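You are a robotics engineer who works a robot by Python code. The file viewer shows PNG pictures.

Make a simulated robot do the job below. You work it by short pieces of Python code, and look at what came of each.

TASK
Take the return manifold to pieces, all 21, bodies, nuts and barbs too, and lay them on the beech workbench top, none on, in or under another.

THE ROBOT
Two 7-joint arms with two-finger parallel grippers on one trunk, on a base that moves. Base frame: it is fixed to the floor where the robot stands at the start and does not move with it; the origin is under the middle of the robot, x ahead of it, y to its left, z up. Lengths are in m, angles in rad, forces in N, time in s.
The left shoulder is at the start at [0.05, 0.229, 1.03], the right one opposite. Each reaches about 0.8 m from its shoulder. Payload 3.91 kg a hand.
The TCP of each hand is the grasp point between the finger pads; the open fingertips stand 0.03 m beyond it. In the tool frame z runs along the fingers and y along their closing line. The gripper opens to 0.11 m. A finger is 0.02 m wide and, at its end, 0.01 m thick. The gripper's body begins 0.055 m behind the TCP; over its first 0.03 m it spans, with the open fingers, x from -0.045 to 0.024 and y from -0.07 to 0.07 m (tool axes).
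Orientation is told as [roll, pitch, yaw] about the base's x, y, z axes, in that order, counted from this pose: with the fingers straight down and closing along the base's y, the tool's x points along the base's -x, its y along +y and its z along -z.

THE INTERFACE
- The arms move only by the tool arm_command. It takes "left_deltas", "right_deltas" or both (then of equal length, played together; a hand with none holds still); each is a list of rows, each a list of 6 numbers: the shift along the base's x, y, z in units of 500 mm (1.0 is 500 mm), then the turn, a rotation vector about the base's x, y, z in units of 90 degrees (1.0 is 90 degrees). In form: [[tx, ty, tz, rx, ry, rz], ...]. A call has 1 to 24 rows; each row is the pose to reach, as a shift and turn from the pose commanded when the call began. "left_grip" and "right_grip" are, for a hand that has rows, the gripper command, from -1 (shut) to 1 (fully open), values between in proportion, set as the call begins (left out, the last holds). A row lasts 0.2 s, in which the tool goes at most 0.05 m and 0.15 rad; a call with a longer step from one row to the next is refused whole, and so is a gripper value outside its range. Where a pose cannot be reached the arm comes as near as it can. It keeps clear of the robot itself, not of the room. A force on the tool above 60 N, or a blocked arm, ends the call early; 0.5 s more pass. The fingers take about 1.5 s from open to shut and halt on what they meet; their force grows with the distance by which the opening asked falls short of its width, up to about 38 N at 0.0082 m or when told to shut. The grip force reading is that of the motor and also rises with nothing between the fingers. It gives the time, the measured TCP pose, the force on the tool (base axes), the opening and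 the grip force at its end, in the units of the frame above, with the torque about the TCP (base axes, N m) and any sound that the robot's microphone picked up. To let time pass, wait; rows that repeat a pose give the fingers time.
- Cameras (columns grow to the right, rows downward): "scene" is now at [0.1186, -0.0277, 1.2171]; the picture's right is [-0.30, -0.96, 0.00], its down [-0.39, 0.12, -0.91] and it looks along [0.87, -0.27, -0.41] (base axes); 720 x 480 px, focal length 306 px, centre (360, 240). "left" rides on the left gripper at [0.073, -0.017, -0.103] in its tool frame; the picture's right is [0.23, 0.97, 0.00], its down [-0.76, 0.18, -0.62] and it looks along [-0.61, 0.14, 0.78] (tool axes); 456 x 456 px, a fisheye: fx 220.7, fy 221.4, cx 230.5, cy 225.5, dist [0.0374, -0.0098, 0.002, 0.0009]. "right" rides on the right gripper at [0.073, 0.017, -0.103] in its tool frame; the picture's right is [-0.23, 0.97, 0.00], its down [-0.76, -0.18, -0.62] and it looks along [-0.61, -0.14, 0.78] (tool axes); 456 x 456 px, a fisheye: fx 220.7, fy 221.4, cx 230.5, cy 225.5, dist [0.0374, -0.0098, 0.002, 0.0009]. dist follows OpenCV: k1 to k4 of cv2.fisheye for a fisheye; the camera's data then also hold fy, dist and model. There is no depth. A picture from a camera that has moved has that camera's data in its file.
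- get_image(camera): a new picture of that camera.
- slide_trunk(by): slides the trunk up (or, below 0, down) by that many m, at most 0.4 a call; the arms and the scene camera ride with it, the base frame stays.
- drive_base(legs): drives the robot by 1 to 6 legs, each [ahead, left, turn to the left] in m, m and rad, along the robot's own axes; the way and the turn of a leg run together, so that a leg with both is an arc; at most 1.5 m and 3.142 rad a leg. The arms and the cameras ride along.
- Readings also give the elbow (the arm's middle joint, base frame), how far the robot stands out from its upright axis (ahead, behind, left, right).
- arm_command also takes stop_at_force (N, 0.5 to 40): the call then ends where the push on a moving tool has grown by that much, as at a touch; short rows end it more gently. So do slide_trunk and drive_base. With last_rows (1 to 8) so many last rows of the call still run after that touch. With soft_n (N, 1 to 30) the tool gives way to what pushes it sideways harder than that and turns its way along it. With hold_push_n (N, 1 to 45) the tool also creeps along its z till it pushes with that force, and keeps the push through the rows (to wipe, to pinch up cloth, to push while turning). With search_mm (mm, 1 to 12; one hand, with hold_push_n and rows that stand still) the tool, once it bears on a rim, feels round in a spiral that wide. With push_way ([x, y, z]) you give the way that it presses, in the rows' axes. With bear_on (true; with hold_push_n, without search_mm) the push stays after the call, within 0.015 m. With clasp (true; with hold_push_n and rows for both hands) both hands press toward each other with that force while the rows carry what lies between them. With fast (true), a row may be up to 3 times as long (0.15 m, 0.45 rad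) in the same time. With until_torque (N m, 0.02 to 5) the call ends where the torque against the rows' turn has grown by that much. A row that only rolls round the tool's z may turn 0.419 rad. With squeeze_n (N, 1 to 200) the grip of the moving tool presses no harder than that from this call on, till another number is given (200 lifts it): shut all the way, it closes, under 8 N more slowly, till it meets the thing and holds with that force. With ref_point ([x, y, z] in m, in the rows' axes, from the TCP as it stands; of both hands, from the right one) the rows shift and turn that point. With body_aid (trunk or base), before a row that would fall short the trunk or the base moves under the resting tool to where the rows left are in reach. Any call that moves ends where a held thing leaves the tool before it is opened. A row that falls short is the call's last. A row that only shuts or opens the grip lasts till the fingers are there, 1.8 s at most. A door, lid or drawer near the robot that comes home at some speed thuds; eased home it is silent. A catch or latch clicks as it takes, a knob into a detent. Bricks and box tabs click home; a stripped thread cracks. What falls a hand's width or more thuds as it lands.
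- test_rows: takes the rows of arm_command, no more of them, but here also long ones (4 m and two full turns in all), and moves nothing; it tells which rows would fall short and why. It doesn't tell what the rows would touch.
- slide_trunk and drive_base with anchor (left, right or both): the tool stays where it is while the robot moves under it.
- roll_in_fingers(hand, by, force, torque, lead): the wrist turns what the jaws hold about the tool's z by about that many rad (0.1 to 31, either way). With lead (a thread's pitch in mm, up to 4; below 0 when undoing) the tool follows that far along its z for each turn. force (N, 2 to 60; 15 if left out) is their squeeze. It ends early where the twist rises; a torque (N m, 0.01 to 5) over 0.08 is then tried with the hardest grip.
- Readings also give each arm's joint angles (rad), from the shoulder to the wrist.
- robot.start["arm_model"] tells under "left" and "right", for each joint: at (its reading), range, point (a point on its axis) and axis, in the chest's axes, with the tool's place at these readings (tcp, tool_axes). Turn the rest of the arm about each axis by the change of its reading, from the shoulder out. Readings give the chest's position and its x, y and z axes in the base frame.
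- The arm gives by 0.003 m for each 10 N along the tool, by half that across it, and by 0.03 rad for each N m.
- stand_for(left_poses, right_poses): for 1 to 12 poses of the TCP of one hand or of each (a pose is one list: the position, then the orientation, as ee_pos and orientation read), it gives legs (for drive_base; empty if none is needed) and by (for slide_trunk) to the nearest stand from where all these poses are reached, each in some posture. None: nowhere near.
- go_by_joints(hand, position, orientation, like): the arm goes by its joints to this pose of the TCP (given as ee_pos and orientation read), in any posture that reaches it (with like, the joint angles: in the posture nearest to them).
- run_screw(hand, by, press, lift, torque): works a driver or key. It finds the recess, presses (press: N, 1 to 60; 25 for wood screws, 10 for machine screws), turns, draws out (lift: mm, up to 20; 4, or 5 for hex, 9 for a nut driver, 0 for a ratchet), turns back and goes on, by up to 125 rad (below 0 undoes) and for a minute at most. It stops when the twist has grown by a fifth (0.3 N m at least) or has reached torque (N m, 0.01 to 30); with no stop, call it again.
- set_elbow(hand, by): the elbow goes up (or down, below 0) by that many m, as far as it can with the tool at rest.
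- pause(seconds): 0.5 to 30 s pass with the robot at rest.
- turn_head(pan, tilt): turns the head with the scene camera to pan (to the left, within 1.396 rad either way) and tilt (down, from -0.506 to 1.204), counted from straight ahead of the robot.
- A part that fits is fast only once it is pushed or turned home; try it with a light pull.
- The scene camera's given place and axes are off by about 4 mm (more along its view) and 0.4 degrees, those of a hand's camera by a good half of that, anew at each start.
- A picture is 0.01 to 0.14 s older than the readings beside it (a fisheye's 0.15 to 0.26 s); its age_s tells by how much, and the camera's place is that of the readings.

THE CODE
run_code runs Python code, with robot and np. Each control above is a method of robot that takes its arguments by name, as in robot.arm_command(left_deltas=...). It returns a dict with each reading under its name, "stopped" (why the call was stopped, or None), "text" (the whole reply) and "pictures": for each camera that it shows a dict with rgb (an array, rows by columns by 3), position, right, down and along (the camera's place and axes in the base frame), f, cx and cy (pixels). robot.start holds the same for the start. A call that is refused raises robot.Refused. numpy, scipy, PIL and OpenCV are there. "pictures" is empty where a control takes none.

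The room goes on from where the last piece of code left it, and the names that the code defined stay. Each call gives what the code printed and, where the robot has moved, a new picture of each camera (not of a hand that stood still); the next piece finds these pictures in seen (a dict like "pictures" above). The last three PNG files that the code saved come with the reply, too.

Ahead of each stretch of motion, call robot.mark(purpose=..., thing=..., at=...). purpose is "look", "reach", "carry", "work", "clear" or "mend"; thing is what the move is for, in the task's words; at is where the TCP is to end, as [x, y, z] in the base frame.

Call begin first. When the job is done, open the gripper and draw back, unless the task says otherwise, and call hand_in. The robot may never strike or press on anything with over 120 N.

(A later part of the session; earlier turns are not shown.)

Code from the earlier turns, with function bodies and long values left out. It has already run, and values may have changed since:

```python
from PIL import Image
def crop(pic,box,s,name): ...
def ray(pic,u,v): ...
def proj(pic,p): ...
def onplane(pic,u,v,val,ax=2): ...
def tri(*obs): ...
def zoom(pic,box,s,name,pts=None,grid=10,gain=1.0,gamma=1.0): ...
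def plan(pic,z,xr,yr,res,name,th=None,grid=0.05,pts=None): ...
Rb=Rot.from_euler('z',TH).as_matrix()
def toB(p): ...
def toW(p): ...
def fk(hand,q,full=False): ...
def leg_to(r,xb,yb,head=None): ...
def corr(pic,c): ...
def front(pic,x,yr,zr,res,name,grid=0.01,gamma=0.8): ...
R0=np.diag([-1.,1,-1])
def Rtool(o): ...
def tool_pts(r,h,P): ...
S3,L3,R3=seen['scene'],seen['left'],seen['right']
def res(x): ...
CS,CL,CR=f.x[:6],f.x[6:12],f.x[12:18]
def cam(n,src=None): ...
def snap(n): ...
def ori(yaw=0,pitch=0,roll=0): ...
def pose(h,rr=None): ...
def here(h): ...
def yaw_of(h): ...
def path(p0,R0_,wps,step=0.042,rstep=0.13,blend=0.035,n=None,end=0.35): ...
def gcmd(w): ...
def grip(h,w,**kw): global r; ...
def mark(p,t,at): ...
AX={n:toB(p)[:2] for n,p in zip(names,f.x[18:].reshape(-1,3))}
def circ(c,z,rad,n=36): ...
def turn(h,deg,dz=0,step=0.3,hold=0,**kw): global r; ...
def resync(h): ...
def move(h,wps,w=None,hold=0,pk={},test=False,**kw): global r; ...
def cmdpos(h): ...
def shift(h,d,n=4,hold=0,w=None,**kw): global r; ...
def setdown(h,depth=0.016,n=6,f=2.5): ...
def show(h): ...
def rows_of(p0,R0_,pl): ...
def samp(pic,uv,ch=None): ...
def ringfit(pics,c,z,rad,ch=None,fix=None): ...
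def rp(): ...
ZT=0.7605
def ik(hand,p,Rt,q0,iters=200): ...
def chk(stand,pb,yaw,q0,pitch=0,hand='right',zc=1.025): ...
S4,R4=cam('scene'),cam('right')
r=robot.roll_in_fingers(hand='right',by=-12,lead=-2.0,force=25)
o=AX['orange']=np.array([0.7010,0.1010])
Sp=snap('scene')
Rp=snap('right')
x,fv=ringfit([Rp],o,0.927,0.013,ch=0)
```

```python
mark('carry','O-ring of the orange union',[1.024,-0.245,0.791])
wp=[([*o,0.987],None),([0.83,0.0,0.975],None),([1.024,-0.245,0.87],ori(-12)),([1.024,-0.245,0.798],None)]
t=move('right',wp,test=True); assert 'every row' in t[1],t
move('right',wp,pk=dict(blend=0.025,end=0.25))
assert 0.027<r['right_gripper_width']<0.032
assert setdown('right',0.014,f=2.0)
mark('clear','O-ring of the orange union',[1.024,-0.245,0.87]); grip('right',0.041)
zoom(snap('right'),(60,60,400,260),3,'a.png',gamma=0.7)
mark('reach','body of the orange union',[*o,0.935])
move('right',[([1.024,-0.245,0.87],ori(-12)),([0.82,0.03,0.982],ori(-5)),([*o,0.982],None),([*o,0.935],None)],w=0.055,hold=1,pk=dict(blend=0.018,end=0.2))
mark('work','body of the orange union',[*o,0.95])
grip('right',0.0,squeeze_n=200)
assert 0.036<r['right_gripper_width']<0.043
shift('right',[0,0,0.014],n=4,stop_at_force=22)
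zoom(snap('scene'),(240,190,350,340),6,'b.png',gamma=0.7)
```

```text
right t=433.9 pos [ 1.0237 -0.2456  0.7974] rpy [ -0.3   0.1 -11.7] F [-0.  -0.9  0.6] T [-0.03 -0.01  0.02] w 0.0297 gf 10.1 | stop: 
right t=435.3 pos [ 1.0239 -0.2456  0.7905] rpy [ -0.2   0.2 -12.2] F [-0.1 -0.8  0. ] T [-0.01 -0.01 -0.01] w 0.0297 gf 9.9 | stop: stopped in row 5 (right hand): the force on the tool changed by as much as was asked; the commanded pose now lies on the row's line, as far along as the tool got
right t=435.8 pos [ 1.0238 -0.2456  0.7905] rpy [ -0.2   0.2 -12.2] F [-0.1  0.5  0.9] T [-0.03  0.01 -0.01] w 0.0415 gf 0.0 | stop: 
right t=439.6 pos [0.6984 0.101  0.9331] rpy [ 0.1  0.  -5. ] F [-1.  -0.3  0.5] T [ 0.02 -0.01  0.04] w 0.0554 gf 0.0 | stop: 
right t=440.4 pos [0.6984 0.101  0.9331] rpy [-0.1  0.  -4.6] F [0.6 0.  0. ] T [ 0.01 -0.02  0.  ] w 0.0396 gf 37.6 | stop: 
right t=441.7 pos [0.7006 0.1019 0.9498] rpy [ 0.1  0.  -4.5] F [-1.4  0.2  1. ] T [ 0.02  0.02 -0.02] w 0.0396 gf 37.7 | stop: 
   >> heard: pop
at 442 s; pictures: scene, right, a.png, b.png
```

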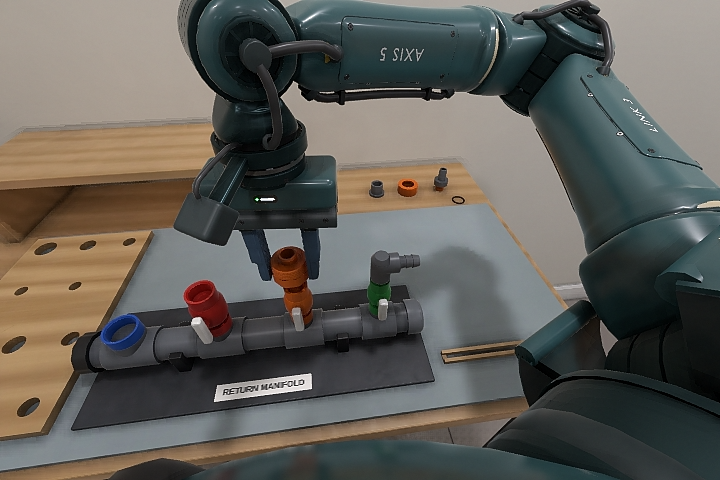

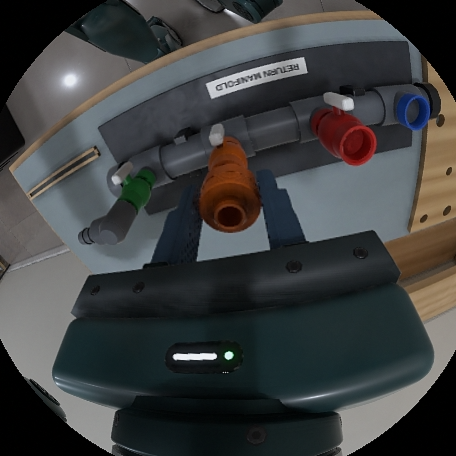

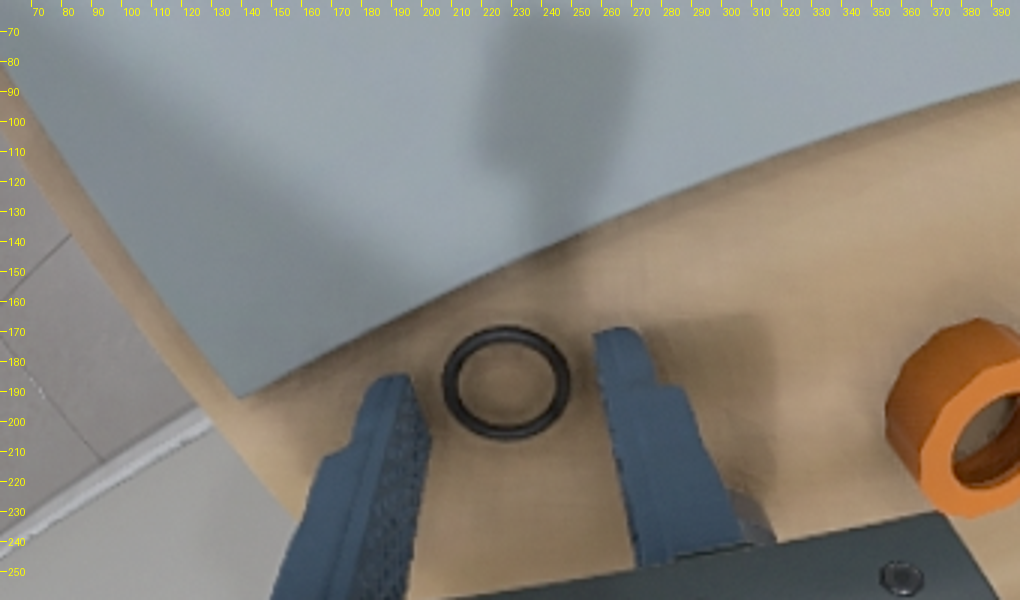

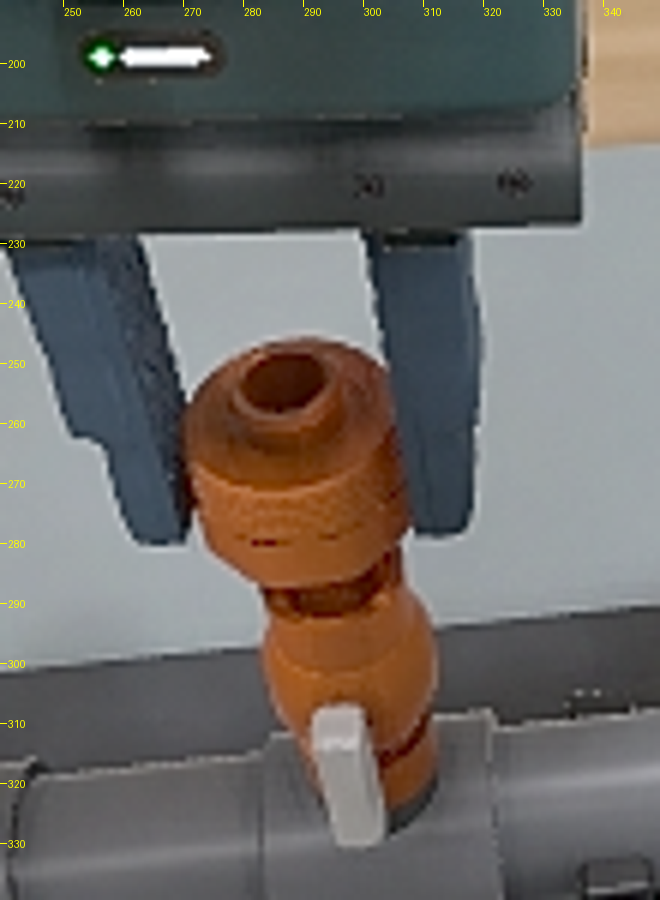

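```python
mark('carry','body of the orange union',[1.026,-0.176,0.809])
wp=[([*o,0.985],None),([0.83,0.025,0.975],None),([1.026,-0.176,0.885],ori(-5)),([1.026,-0.176,0.817],None)]
move('right',wp,pk=dict(blend=0.02,end=0.25))
assert setdown('right',0.018)
mark('clear','body of the orange union',[1.026,-0.176,0.89]); grip('right',0.054)
zoom(snap('scene'),(255,240,340,345),8,'a.png',gamma=0.7,pts=[circ(o,0.898,0.0135),circ(o,0.872,0.0165)])
wp=[([1.026,-0.176,0.89],ori(-5)),([0.82,0.06,0.965],ori(0)),([*o,0.955],None),([*o,0.889],None)]
t=move('right',wp,test=True); assert 'every row' in t[1],t
mark('reach','valve of the orange branch',[*o,0.889])
move('right',wp,hold=1,pk=dict(blend=0.018,end=0.2))
mark('work','valve of the orange branch',[*o,0.903])
grip('right',0.0)
assert 0.029<r['right_gripper_width']<0.037
shift('right',[0,0,0.014],n=4,stop_at_force=22)
zoom(snap('scene'),(240,200,350,350),6,'b.png',gamma=0.7)
```

```text
right t=445.0 pos [ 1.0249 -0.1748  0.8164] rpy [-0.1  0.  -4.6] F [-0.1  0.2 -0.1] T [0.01 0.01 0.04] w 0.0396 gf 37.5 | stop: 
right t=446.4 pos [ 1.0256 -0.1745  0.8091] rpy [-0.1  0.  -4.6] F [ 0.3  0.5 -0.4] T [ 0.   -0.02 -0.03] w 0.0396 gf 38.1 | stop: stopped in row 5 (right hand): the force on the tool changed by as much as was asked; the commanded pose now lies on the row's line, as far along as the tool got
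right t=446.9 pos [ 1.0256 -0.1746  0.809 ] rpy [-0.1  0.  -4.6] F [ 1.  -0.2  0.2] T [-0.02  0.04 -0.02] w 0.0535 gf 0.1 | stop: 
right t=450.4 pos [0.6992 0.1018 0.8889] rpy [ 0.1 -0.2 -0.4] F [-0.6 -1.5 -0.5] T [ 0.    0.   -0.01] w 0.0535 gf 0.1 | stop: 
right t=451.2 pos [0.6988 0.1025 0.8899] rpy [ 0.  -0.2 -0.4] F [ 0.  -2.4  0.7] T [-0.04 -0.03 -0.05] w 0.0326 gf 38.3 | stop: 
right t=452.5 pos [0.6996 0.1021 0.9046] rpy [ 0.2 -0.2 -0.4] F [ 0.5 -0.1 -1.4] T [ 0.   -0.01 -0.01] w 0.0326 gf 38.0 | stop: 
   >> heard: pop
at 453 s; pictures: scene, right, a.png, b.png
```

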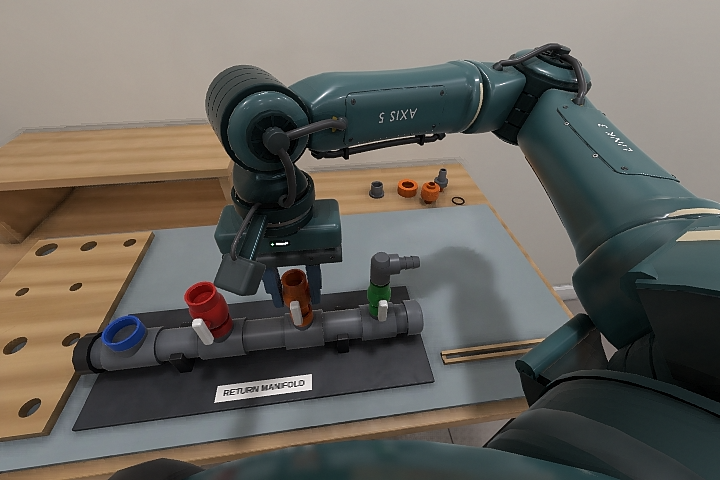

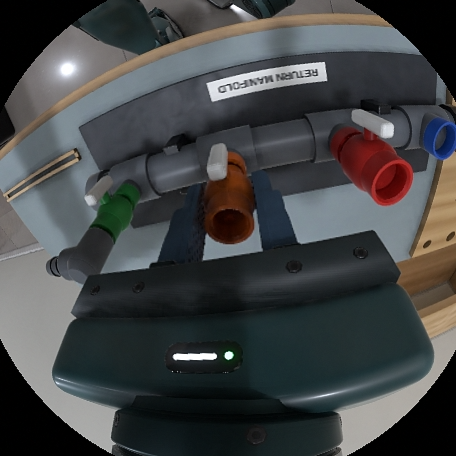

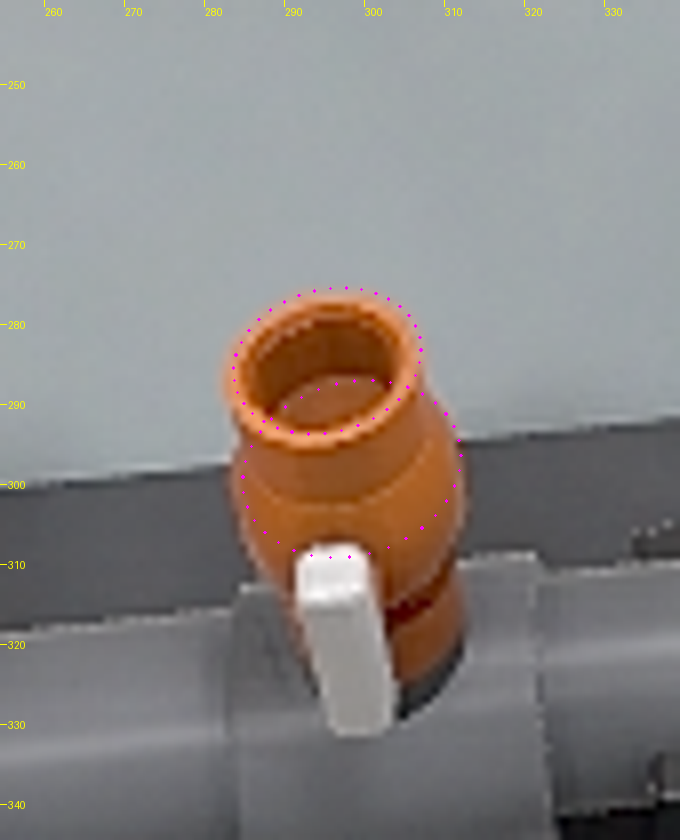

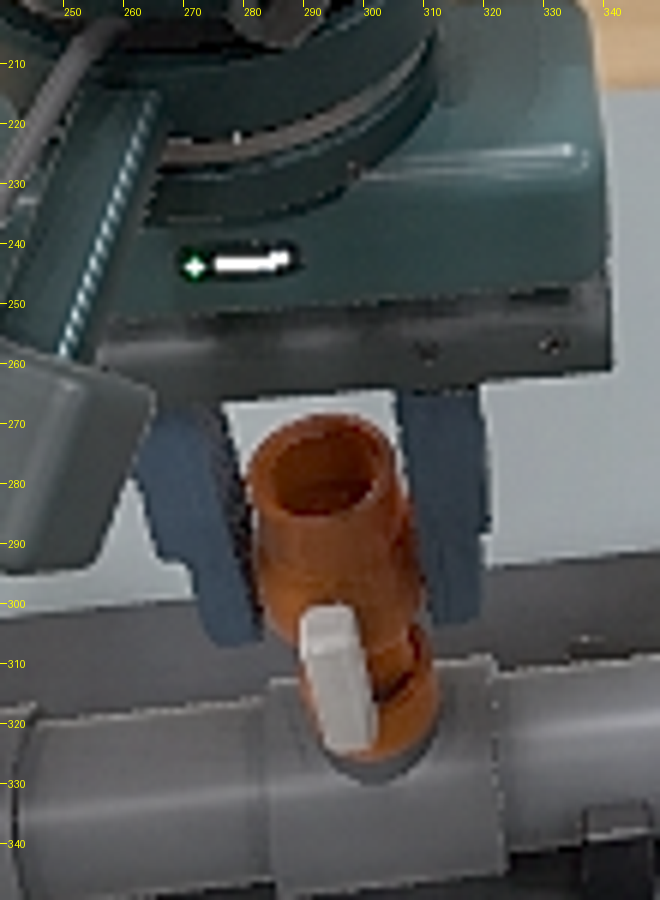

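```python
mark('carry','valve of the orange branch',[1.026,-0.095,0.815])
wp=[([*o,0.942],None),([0.82,0.075,0.945],None),([1.026,-0.095,0.89],None),([1.026,-0.095,0.824],None)]
move('right',wp,pk=dict(blend=0.018,end=0.25))
assert setdown('right',0.02,n=7)
A=snap('right')
mark('clear','valve of the orange branch',[1.026,-0.095,0.91]); grip('right',0.046)
B=snap('right')
W=Image.new('RGB',(1400,840)); W.paste(zoom(A,(180,130,280,250),7,'a.png',gamma=0.7),(0,0)); W.paste(zoom(B,(180,130,280,250),7,'a.png',gamma=0.7),(700,0)); W.save('a.png')
```

```text
right t=455.7 pos [ 1.0262 -0.0958  0.8235] rpy [ 0.3 -0.1 -0.4] F [ 0.4 -0.5 -0.6] T [-0.01  0.04  0.  ] w 0.0326 gf 38.1 | stop: 
right t=457.3 pos [ 1.0251 -0.0941  0.8145] rpy [ 0.3 -0.1 -0.4] F [ 0.1 -0.3  0.1] T [ 0.02  0.01 -0.02] w 0.0326 gf 38.3 | stop: stopped in row 5 (right hand): the force on the tool changed by as much as was asked; the commanded pose now lies on the row's line, as far along as the tool got
right t=457.9 pos [ 1.025  -0.0941  0.8144] rpy [ 0.3 -0.1 -0.4] F [0.7 0.1 0.4] T [-0.01  0.01  0.  ] w 0.0462 gf 0.1 | stop:
at 458 s; pictures: scene, right, a.png
```

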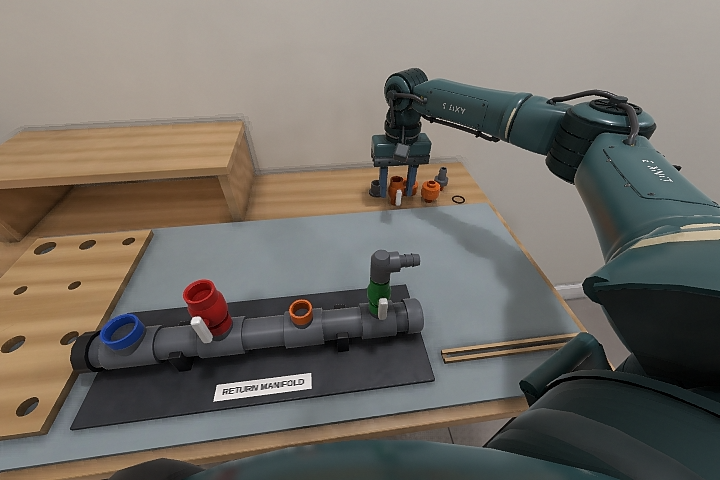

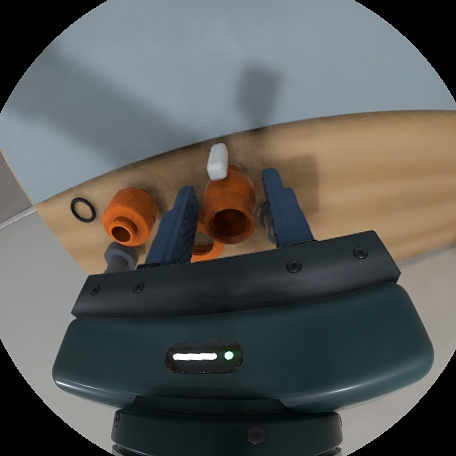

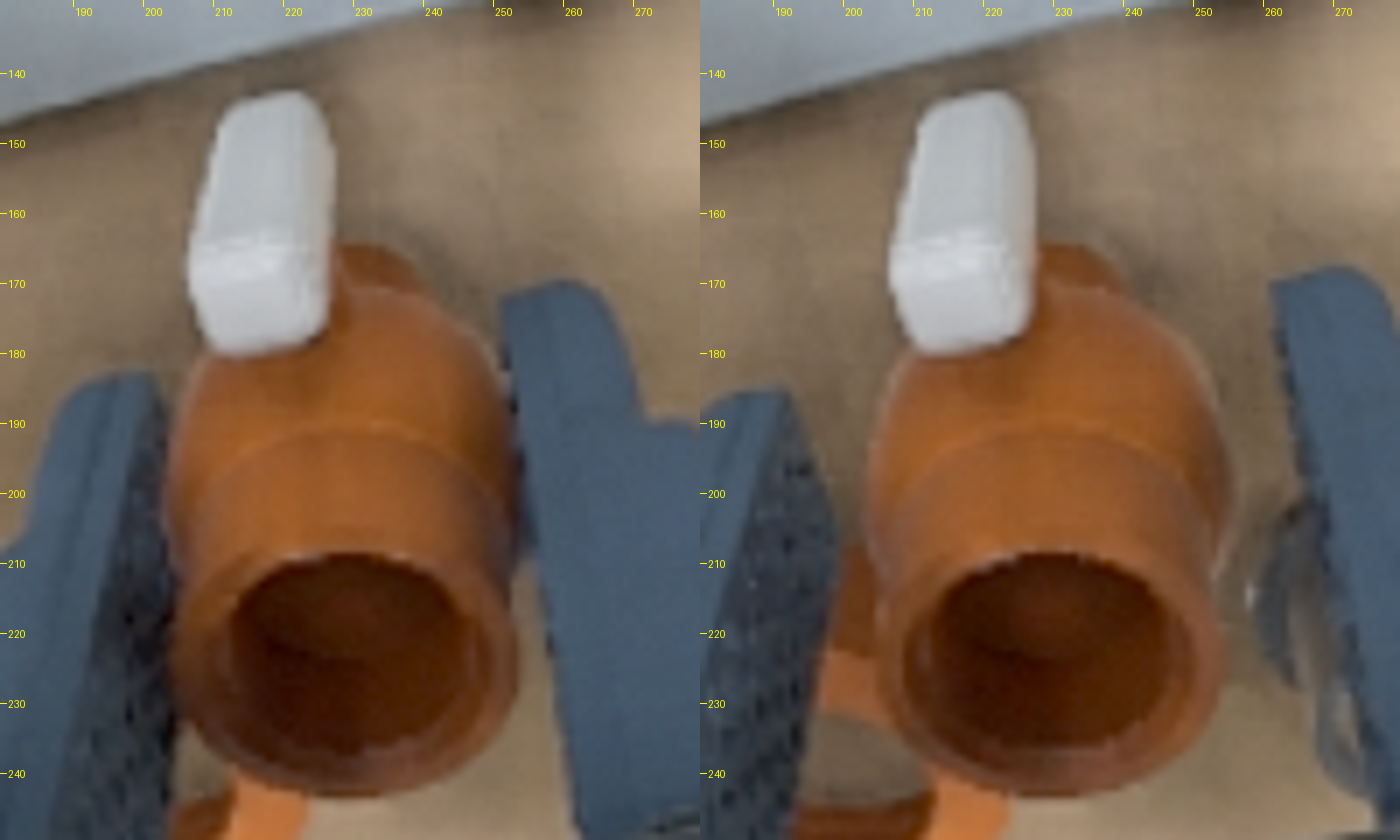

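```python
c=AX['red']
zoom(snap('scene'),(170,265,260,360),8,'a.png',gamma=0.7,pts=[circ(c,0.902,0.0165),circ(c,0.872,0.019)])
wp=[([1.025,-0.094,0.905],ori(0)),([0.80,0.14,0.96],None),([*c,0.96],None),([*c,0.891],None)]
t=move('right',wp,test=True); assert 'every row' in t[1],t
mark('reach','valve of the red branch',[*c,0.891])
move('right',wp,w=0.058,hold=1,pk=dict(blend=0.018,end=0.2))
mark('work','valve of the red branch',[*c,0.905])
grip('right',0.0)
assert 0.034<r['right_gripper_width']<0.042
shift('right',[0,0,0.014],n=4,stop_at_force=22)
zoom(snap('scene'),(140,220,270,370),6,'b.png',gamma=0.7)
```

```text
right t=461.5 pos [0.7008 0.205  0.8902] rpy [-0.2 -0.1  0.2] F [ 0.3 -0.1  0. ] T [-0.01  0.01 -0.04] w 0.0576 gf 0.1 | stop: 
right t=462.3 pos [0.7002 0.2063 0.8904] rpy [-0.2 -0.1  0.2] F [0.4 0.4 0. ] T [-0.02 -0.04 -0.01] w 0.0378 gf 38.2 | stop: 
right t=463.6 pos [0.7008 0.2047 0.9033] rpy [-0.2 -0.1  0.2] F [ 0.1 -0.7 -1.3] T [0.01 0.01 0.04] w 0.0378 gf 37.9 | stop:
at 464 s; pictures: scene, right, a.png, b.png
```

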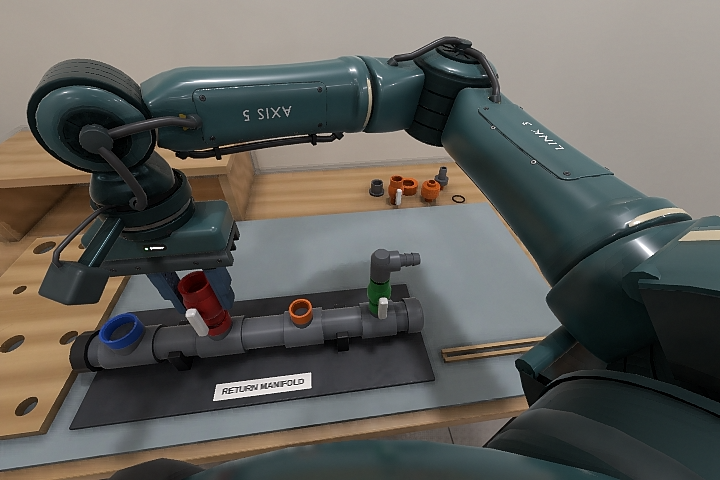

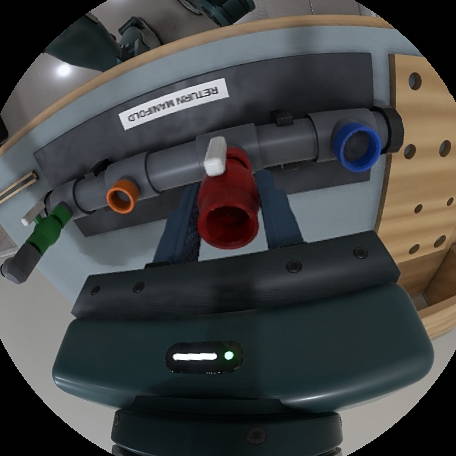

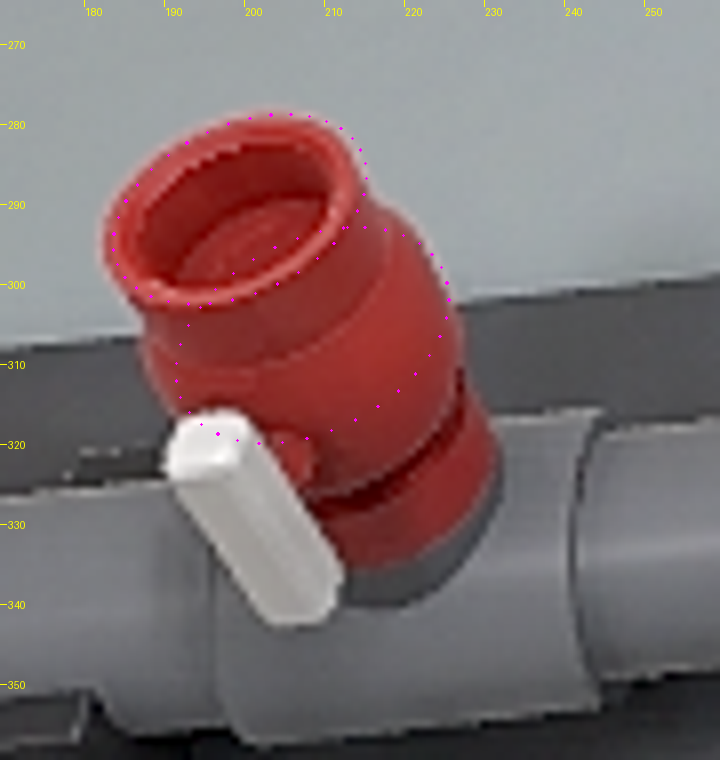

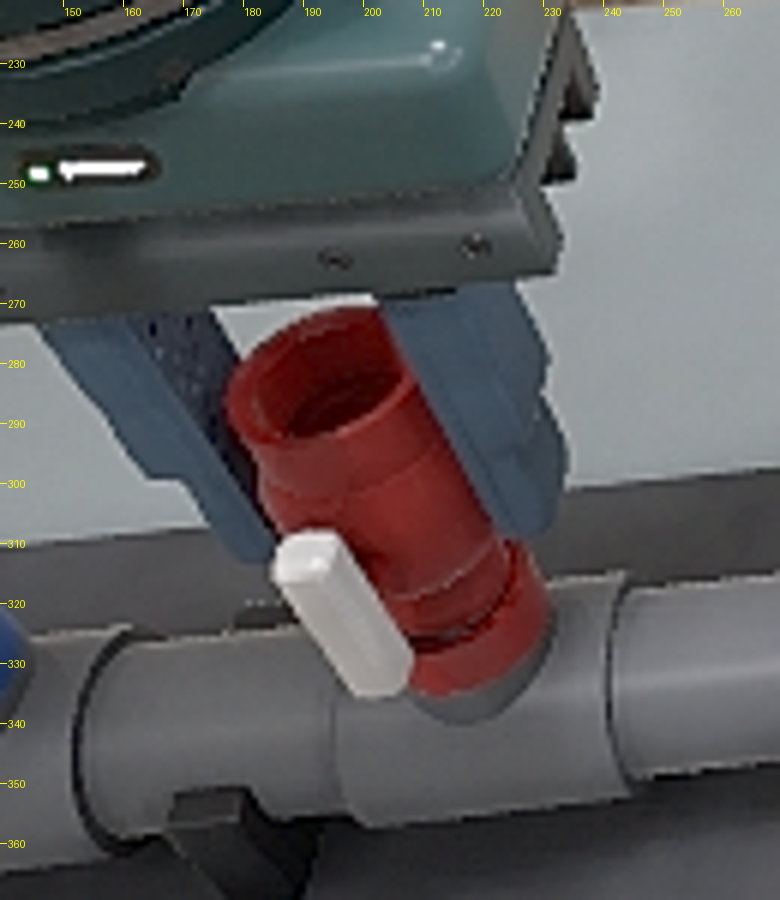

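```python
mark('carry','valve of the red branch',[1.028,-0.015,0.817])
wp=[([*c,0.944],None),([0.82,0.13,0.945],None),([1.028,-0.015,0.89],None),([1.028,-0.015,0.825],None)]
move('right',wp,pk=dict(blend=0.018,end=0.25))
assert setdown('right',0.02,n=7)
mark('clear','valve of the red branch',[1.028,-0.015,0.91]); grip('right',0.052)
Sp=snap('scene'); g=AX['green']=np.array([0.7022,0.0014])
def circy(x,y,z,rad,n=24):
    t=np.linspace(0,2*np.pi,n,endpoint=False); return np.stack([x+rad*np.cos(t),np.full(n,y),z+rad*np.sin(t)],1)@Rb.T
zoom(Sp,(355,240,435,345),10,'a.png',gamma=0.7,pts=[circ(g,0.932,0.008),circ(g,0.895,0.0118),circy(g[0],-0.042,0.920,0.006),circy(g[0],-0.0195,0.920,0.0105)])
zoom(corr(S3,CS),(505,230,600,320),10,'b.png',gamma=0.7,pts=[circ(g,0.932,0.008),circ(g,0.895,0.0118),circy(g[0],-0.042,0.920,0.006),circy(g[0],-0.0195,0.920,0.0105)])
zoom(R4,(140,45,200,95),16,'c.png',gamma=0.7,pts=[circ(g,0.932,0.008),circy(g[0],-0.042,0.920,0.006),circy(g[0],-0.0195,0.920,0.0105)])
```

```text
right t=466.9 pos [ 1.0288 -0.0152  0.8236] rpy [-0.2 -0.1  0.2] F [-0.2 -0.4 -1.2] T [-0.01 -0.01  0.02] w 0.0378 gf 37.7 | stop: 
right t=468.5 pos [ 1.0285 -0.0162  0.816 ] rpy [-0.2 -0.1  0.2] F [ 0.2 -0.6  0.3] T [ 0.   -0.01  0.  ] w 0.0378 gf 38.0 | stop: stopped in row 5 (right hand): the force on the tool changed by as much as was asked; the commanded pose now lies on the row's line, as far along as the tool got
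right t=469.0 pos [ 1.0285 -0.0163  0.8159] rpy [-0.2 -0.1  0.2] F [0.1 0.1 0.4] T [0.01 0.   0.01] w 0.0527 gf 0.1 | stop:
at 469 s; pictures: scene, right, a.png, b.png, c.png
```

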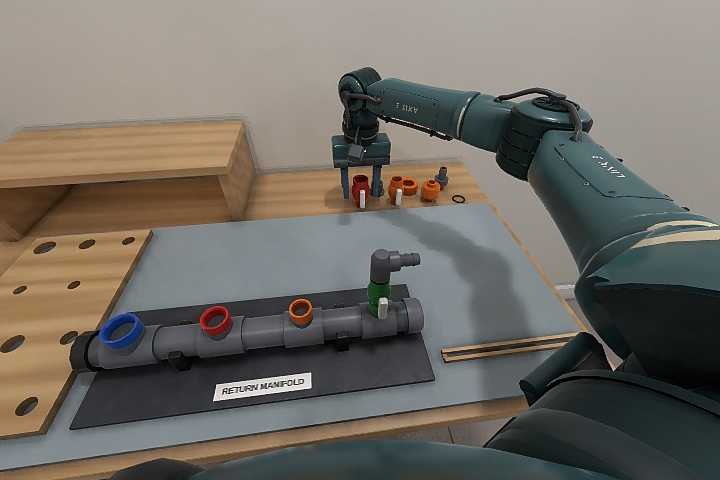

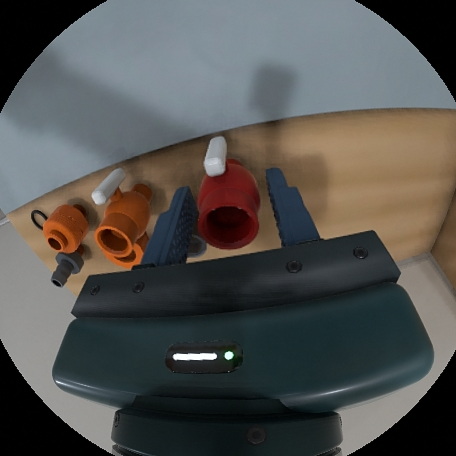

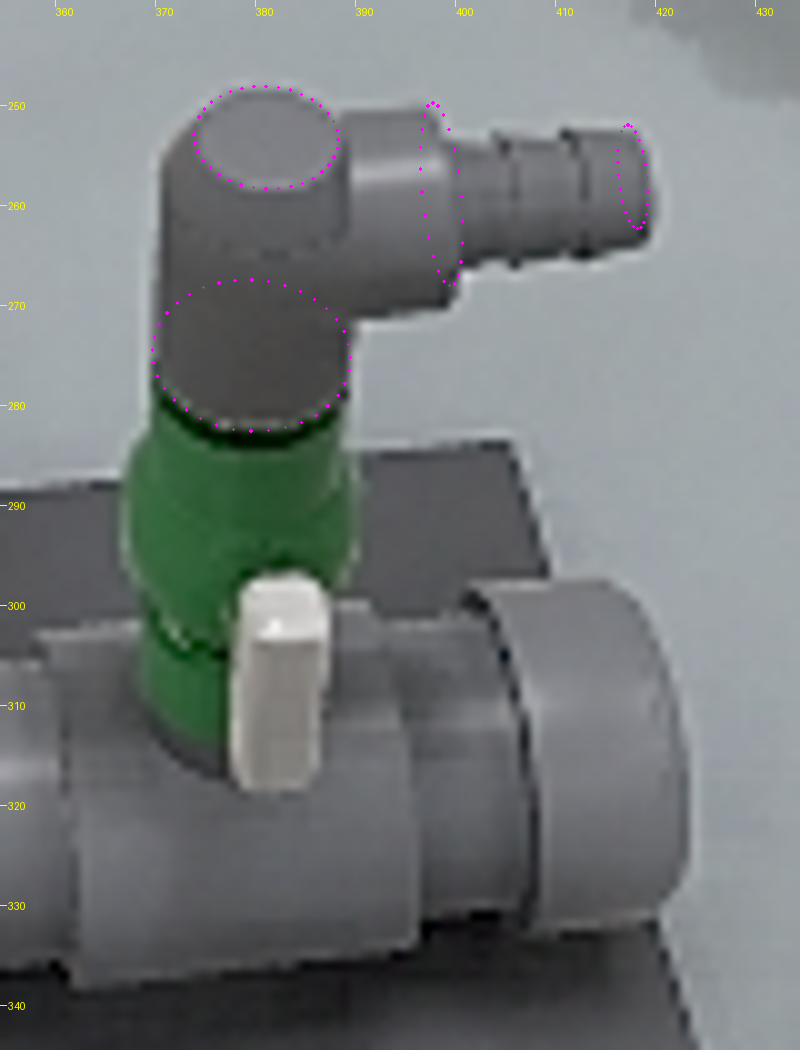

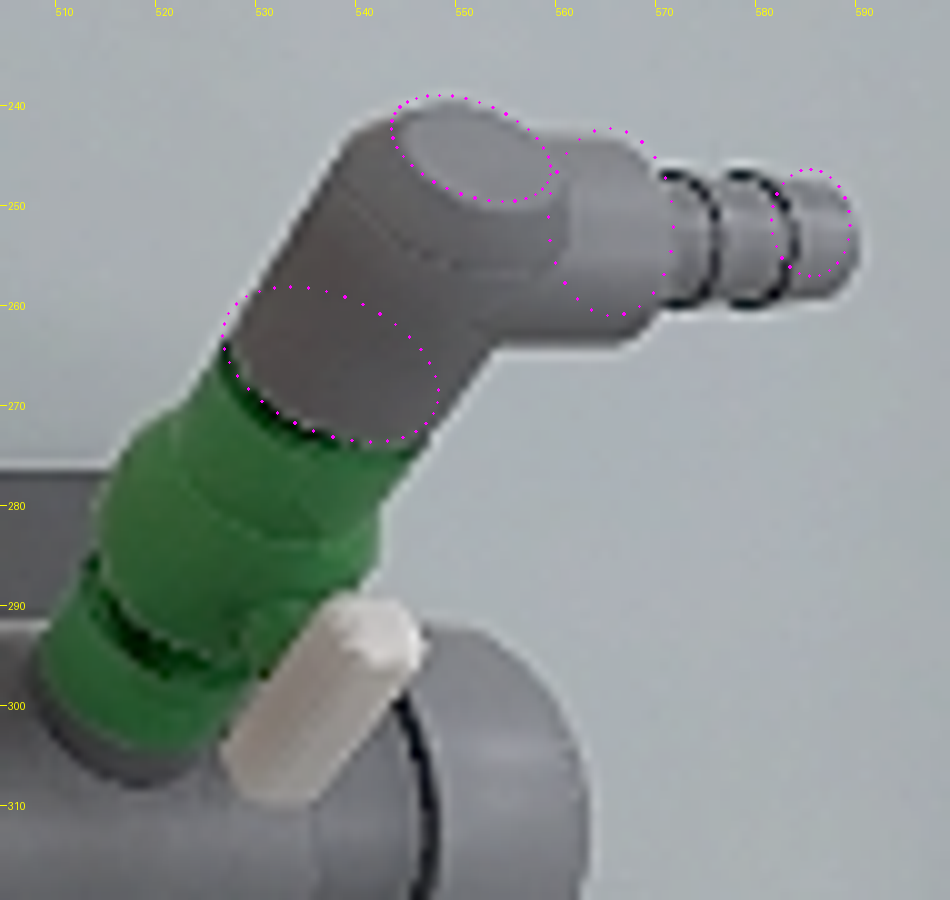

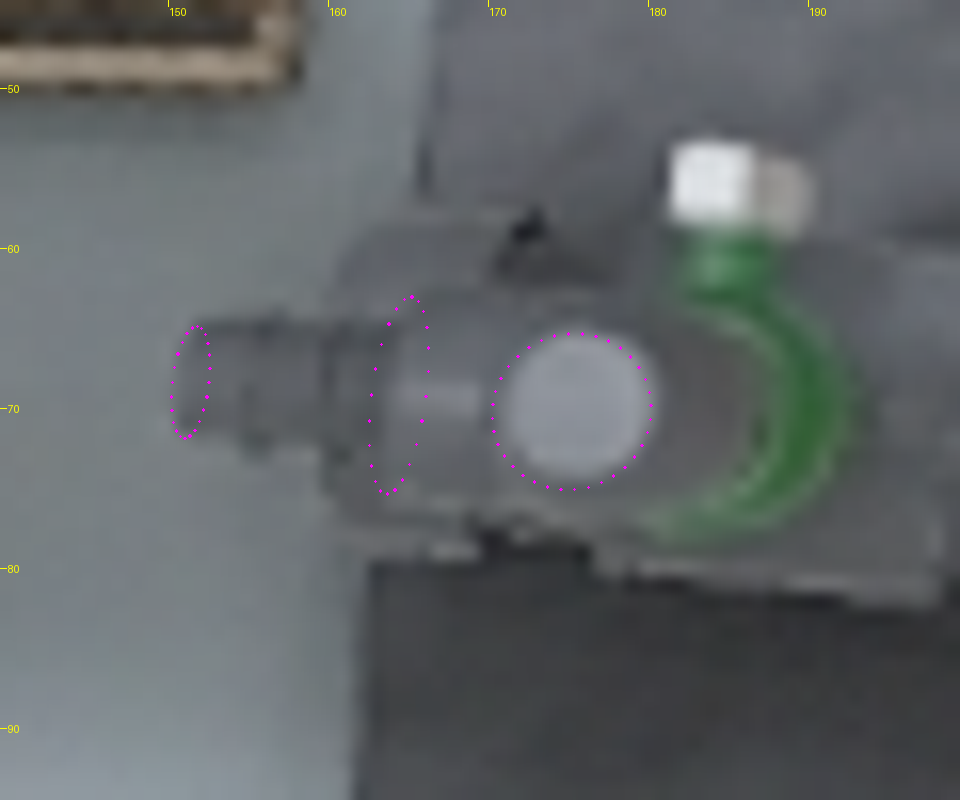

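```python
def tcp_for(C,Rr,a=0.023,s=0.002):
    M=Rb.T@Rr.as_matrix()@R0; return np.array(C)-a*M[:,2]-s*M[:,0]
Ce=np.array([0.7022,-0.015,0.9185]); Rpick=ori(0,-45); Rput=ori(0,45)
Tp=tcp_for(Ce,Rpick); Tq=tcp_for([1.06,0.123,ZT+0.0118],Rput); print(Tp,Tq)
wpA=[([1.0285,-0.016,0.905],ori(0)),([0.80,-0.015,0.985],ori(0,-38)),(Tp+[0.012,0,0.04],Rpick),(Tp,None)]
wpB=[(Tp+[0,0,0.04],None),([0.86,0.06,0.95],ori(0,0)),(Tq+[0,0,0.07],Rput),(Tq,None)]
print(move('right',wpA,test=True)); print(move('right',wpA+wpB,test=True))
```

```text
[ 0.7199 -0.015   0.9333] [1.0452 0.123  0.79  ]
(12, 'every row is in reach')
(26, 'every row is in reach')
at 469 s; pictures: scene
```

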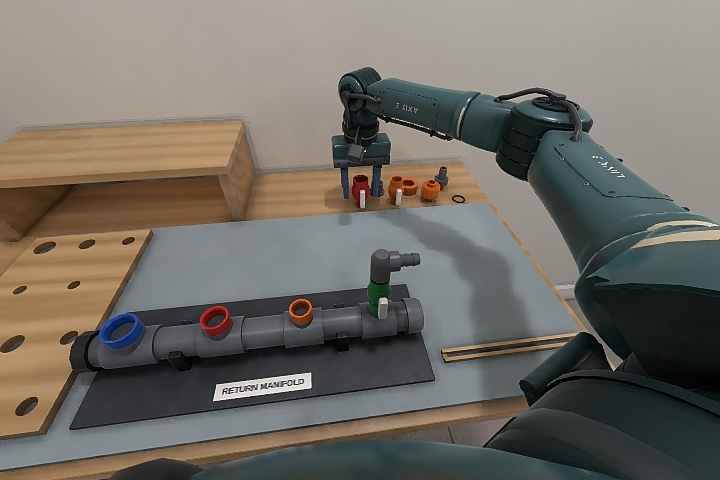

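```python
mark('reach','elbow of the green branch',Tp)
move('right',wpA,w=0.072,hold=1,pk=dict(blend=0.018,end=0.2))
print(r['right_joint angles'],toB(r['right_elbow']))
Rp=snap('right'); Sp=snap('scene')
mp=[circ(g,0.932,0.008),circy(g[0],-0.043,0.9185,0.006),circy(g[0],-0.0195,0.9185,0.011)]
fp2=[[sx*0.01,sy*0.036,0.03] for sx in(-1,1) for sy in(-1,1)]
zoom(Rp,(150,120,310,250),7,'a.png',gamma=0.7,pts=mp)
zoom(Sp,(340,200,460,330),8,'b.png',gamma=0.7,pts=mp+[tool_pts(r,'right',fp2)])
```

```text
right t=472.0 pos [ 0.719  -0.0156  0.9333] rpy [ 0.3 45.   0.3] F [0.9 0.2 0.1] T [-0.02  0.02  0.03] w 0.0716 gf 0.0 | stop: 
[1.796, 1.044, -1.705, 1.936, -0.675, 1.765, -1.749] [ 0.7545 -0.2987  1.0595]
at 472 s; pictures: scene, right, a.png, b.png
```

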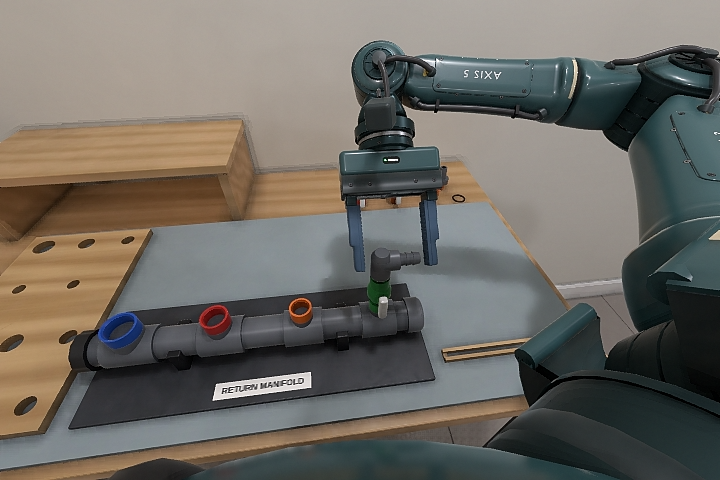

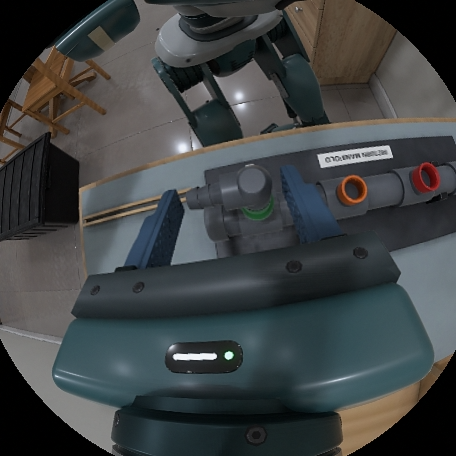

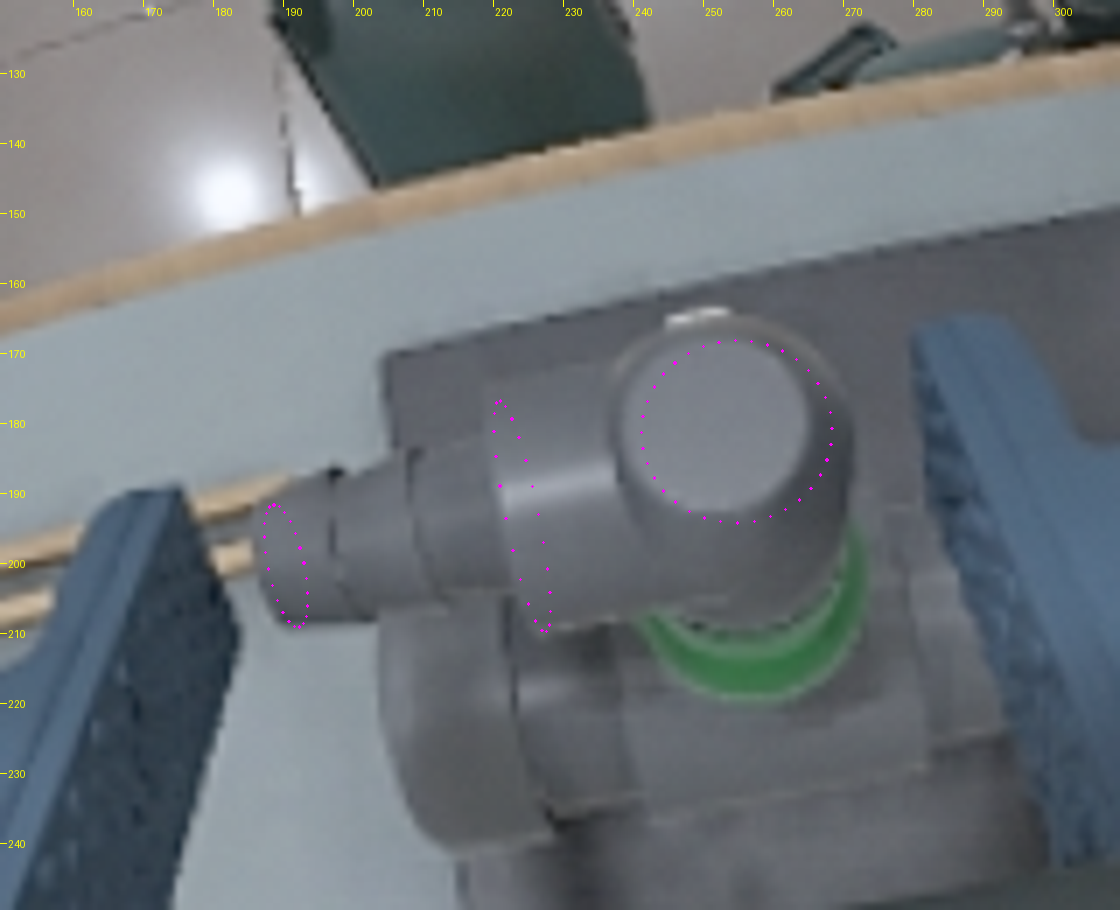

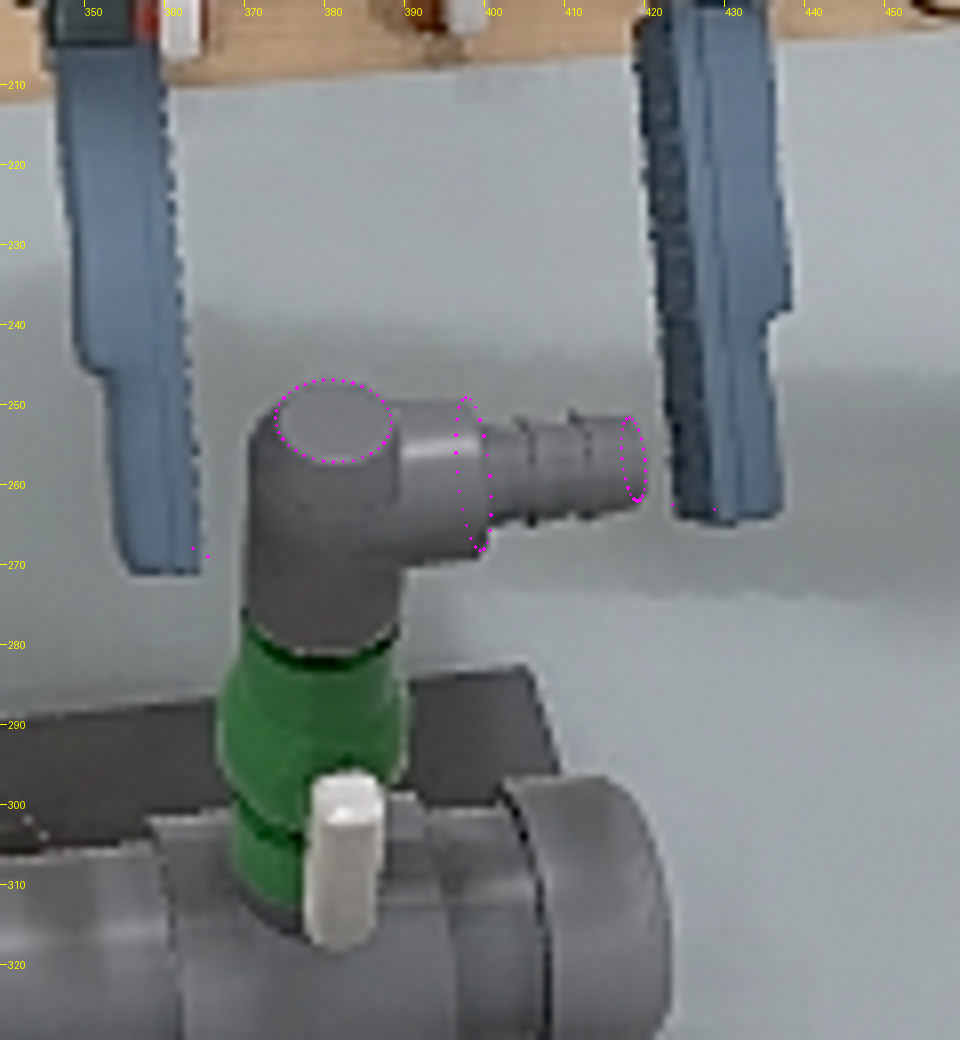

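```python
mark('work','elbow of the green branch',Tp+[0,0,0.014])
grip('right',0.0)
assert 0.05<r['right_gripper_width']<0.06
shift('right',[0,0,0.014],n=5,stop_at_force=20)
zoom(snap('right'),(150,120,310,250),6,'a.png',gamma=0.7)
zoom(snap('scene'),(340,200,460,330),8,'b.png',gamma=0.7)
```

```text
right t=473.1 pos [ 0.7198 -0.0157  0.9326] rpy [ 0.3 45.   0.2] F [0.1 0.1 0.1] T [ 0.03  0.02 -0.05] w 0.0553 gf 37.2 | stop: 
right t=474.5 pos [ 0.7201 -0.0157  0.9466] rpy [ 0.2 45.1  0.2] F [-0.6 -0.9 -0.7] T [ 0.01 -0.01 -0.02] w 0.0553 gf 37.5 | stop: 
   >> heard: pop
at 475 s; pictures: scene, right, a.png, b.png
```

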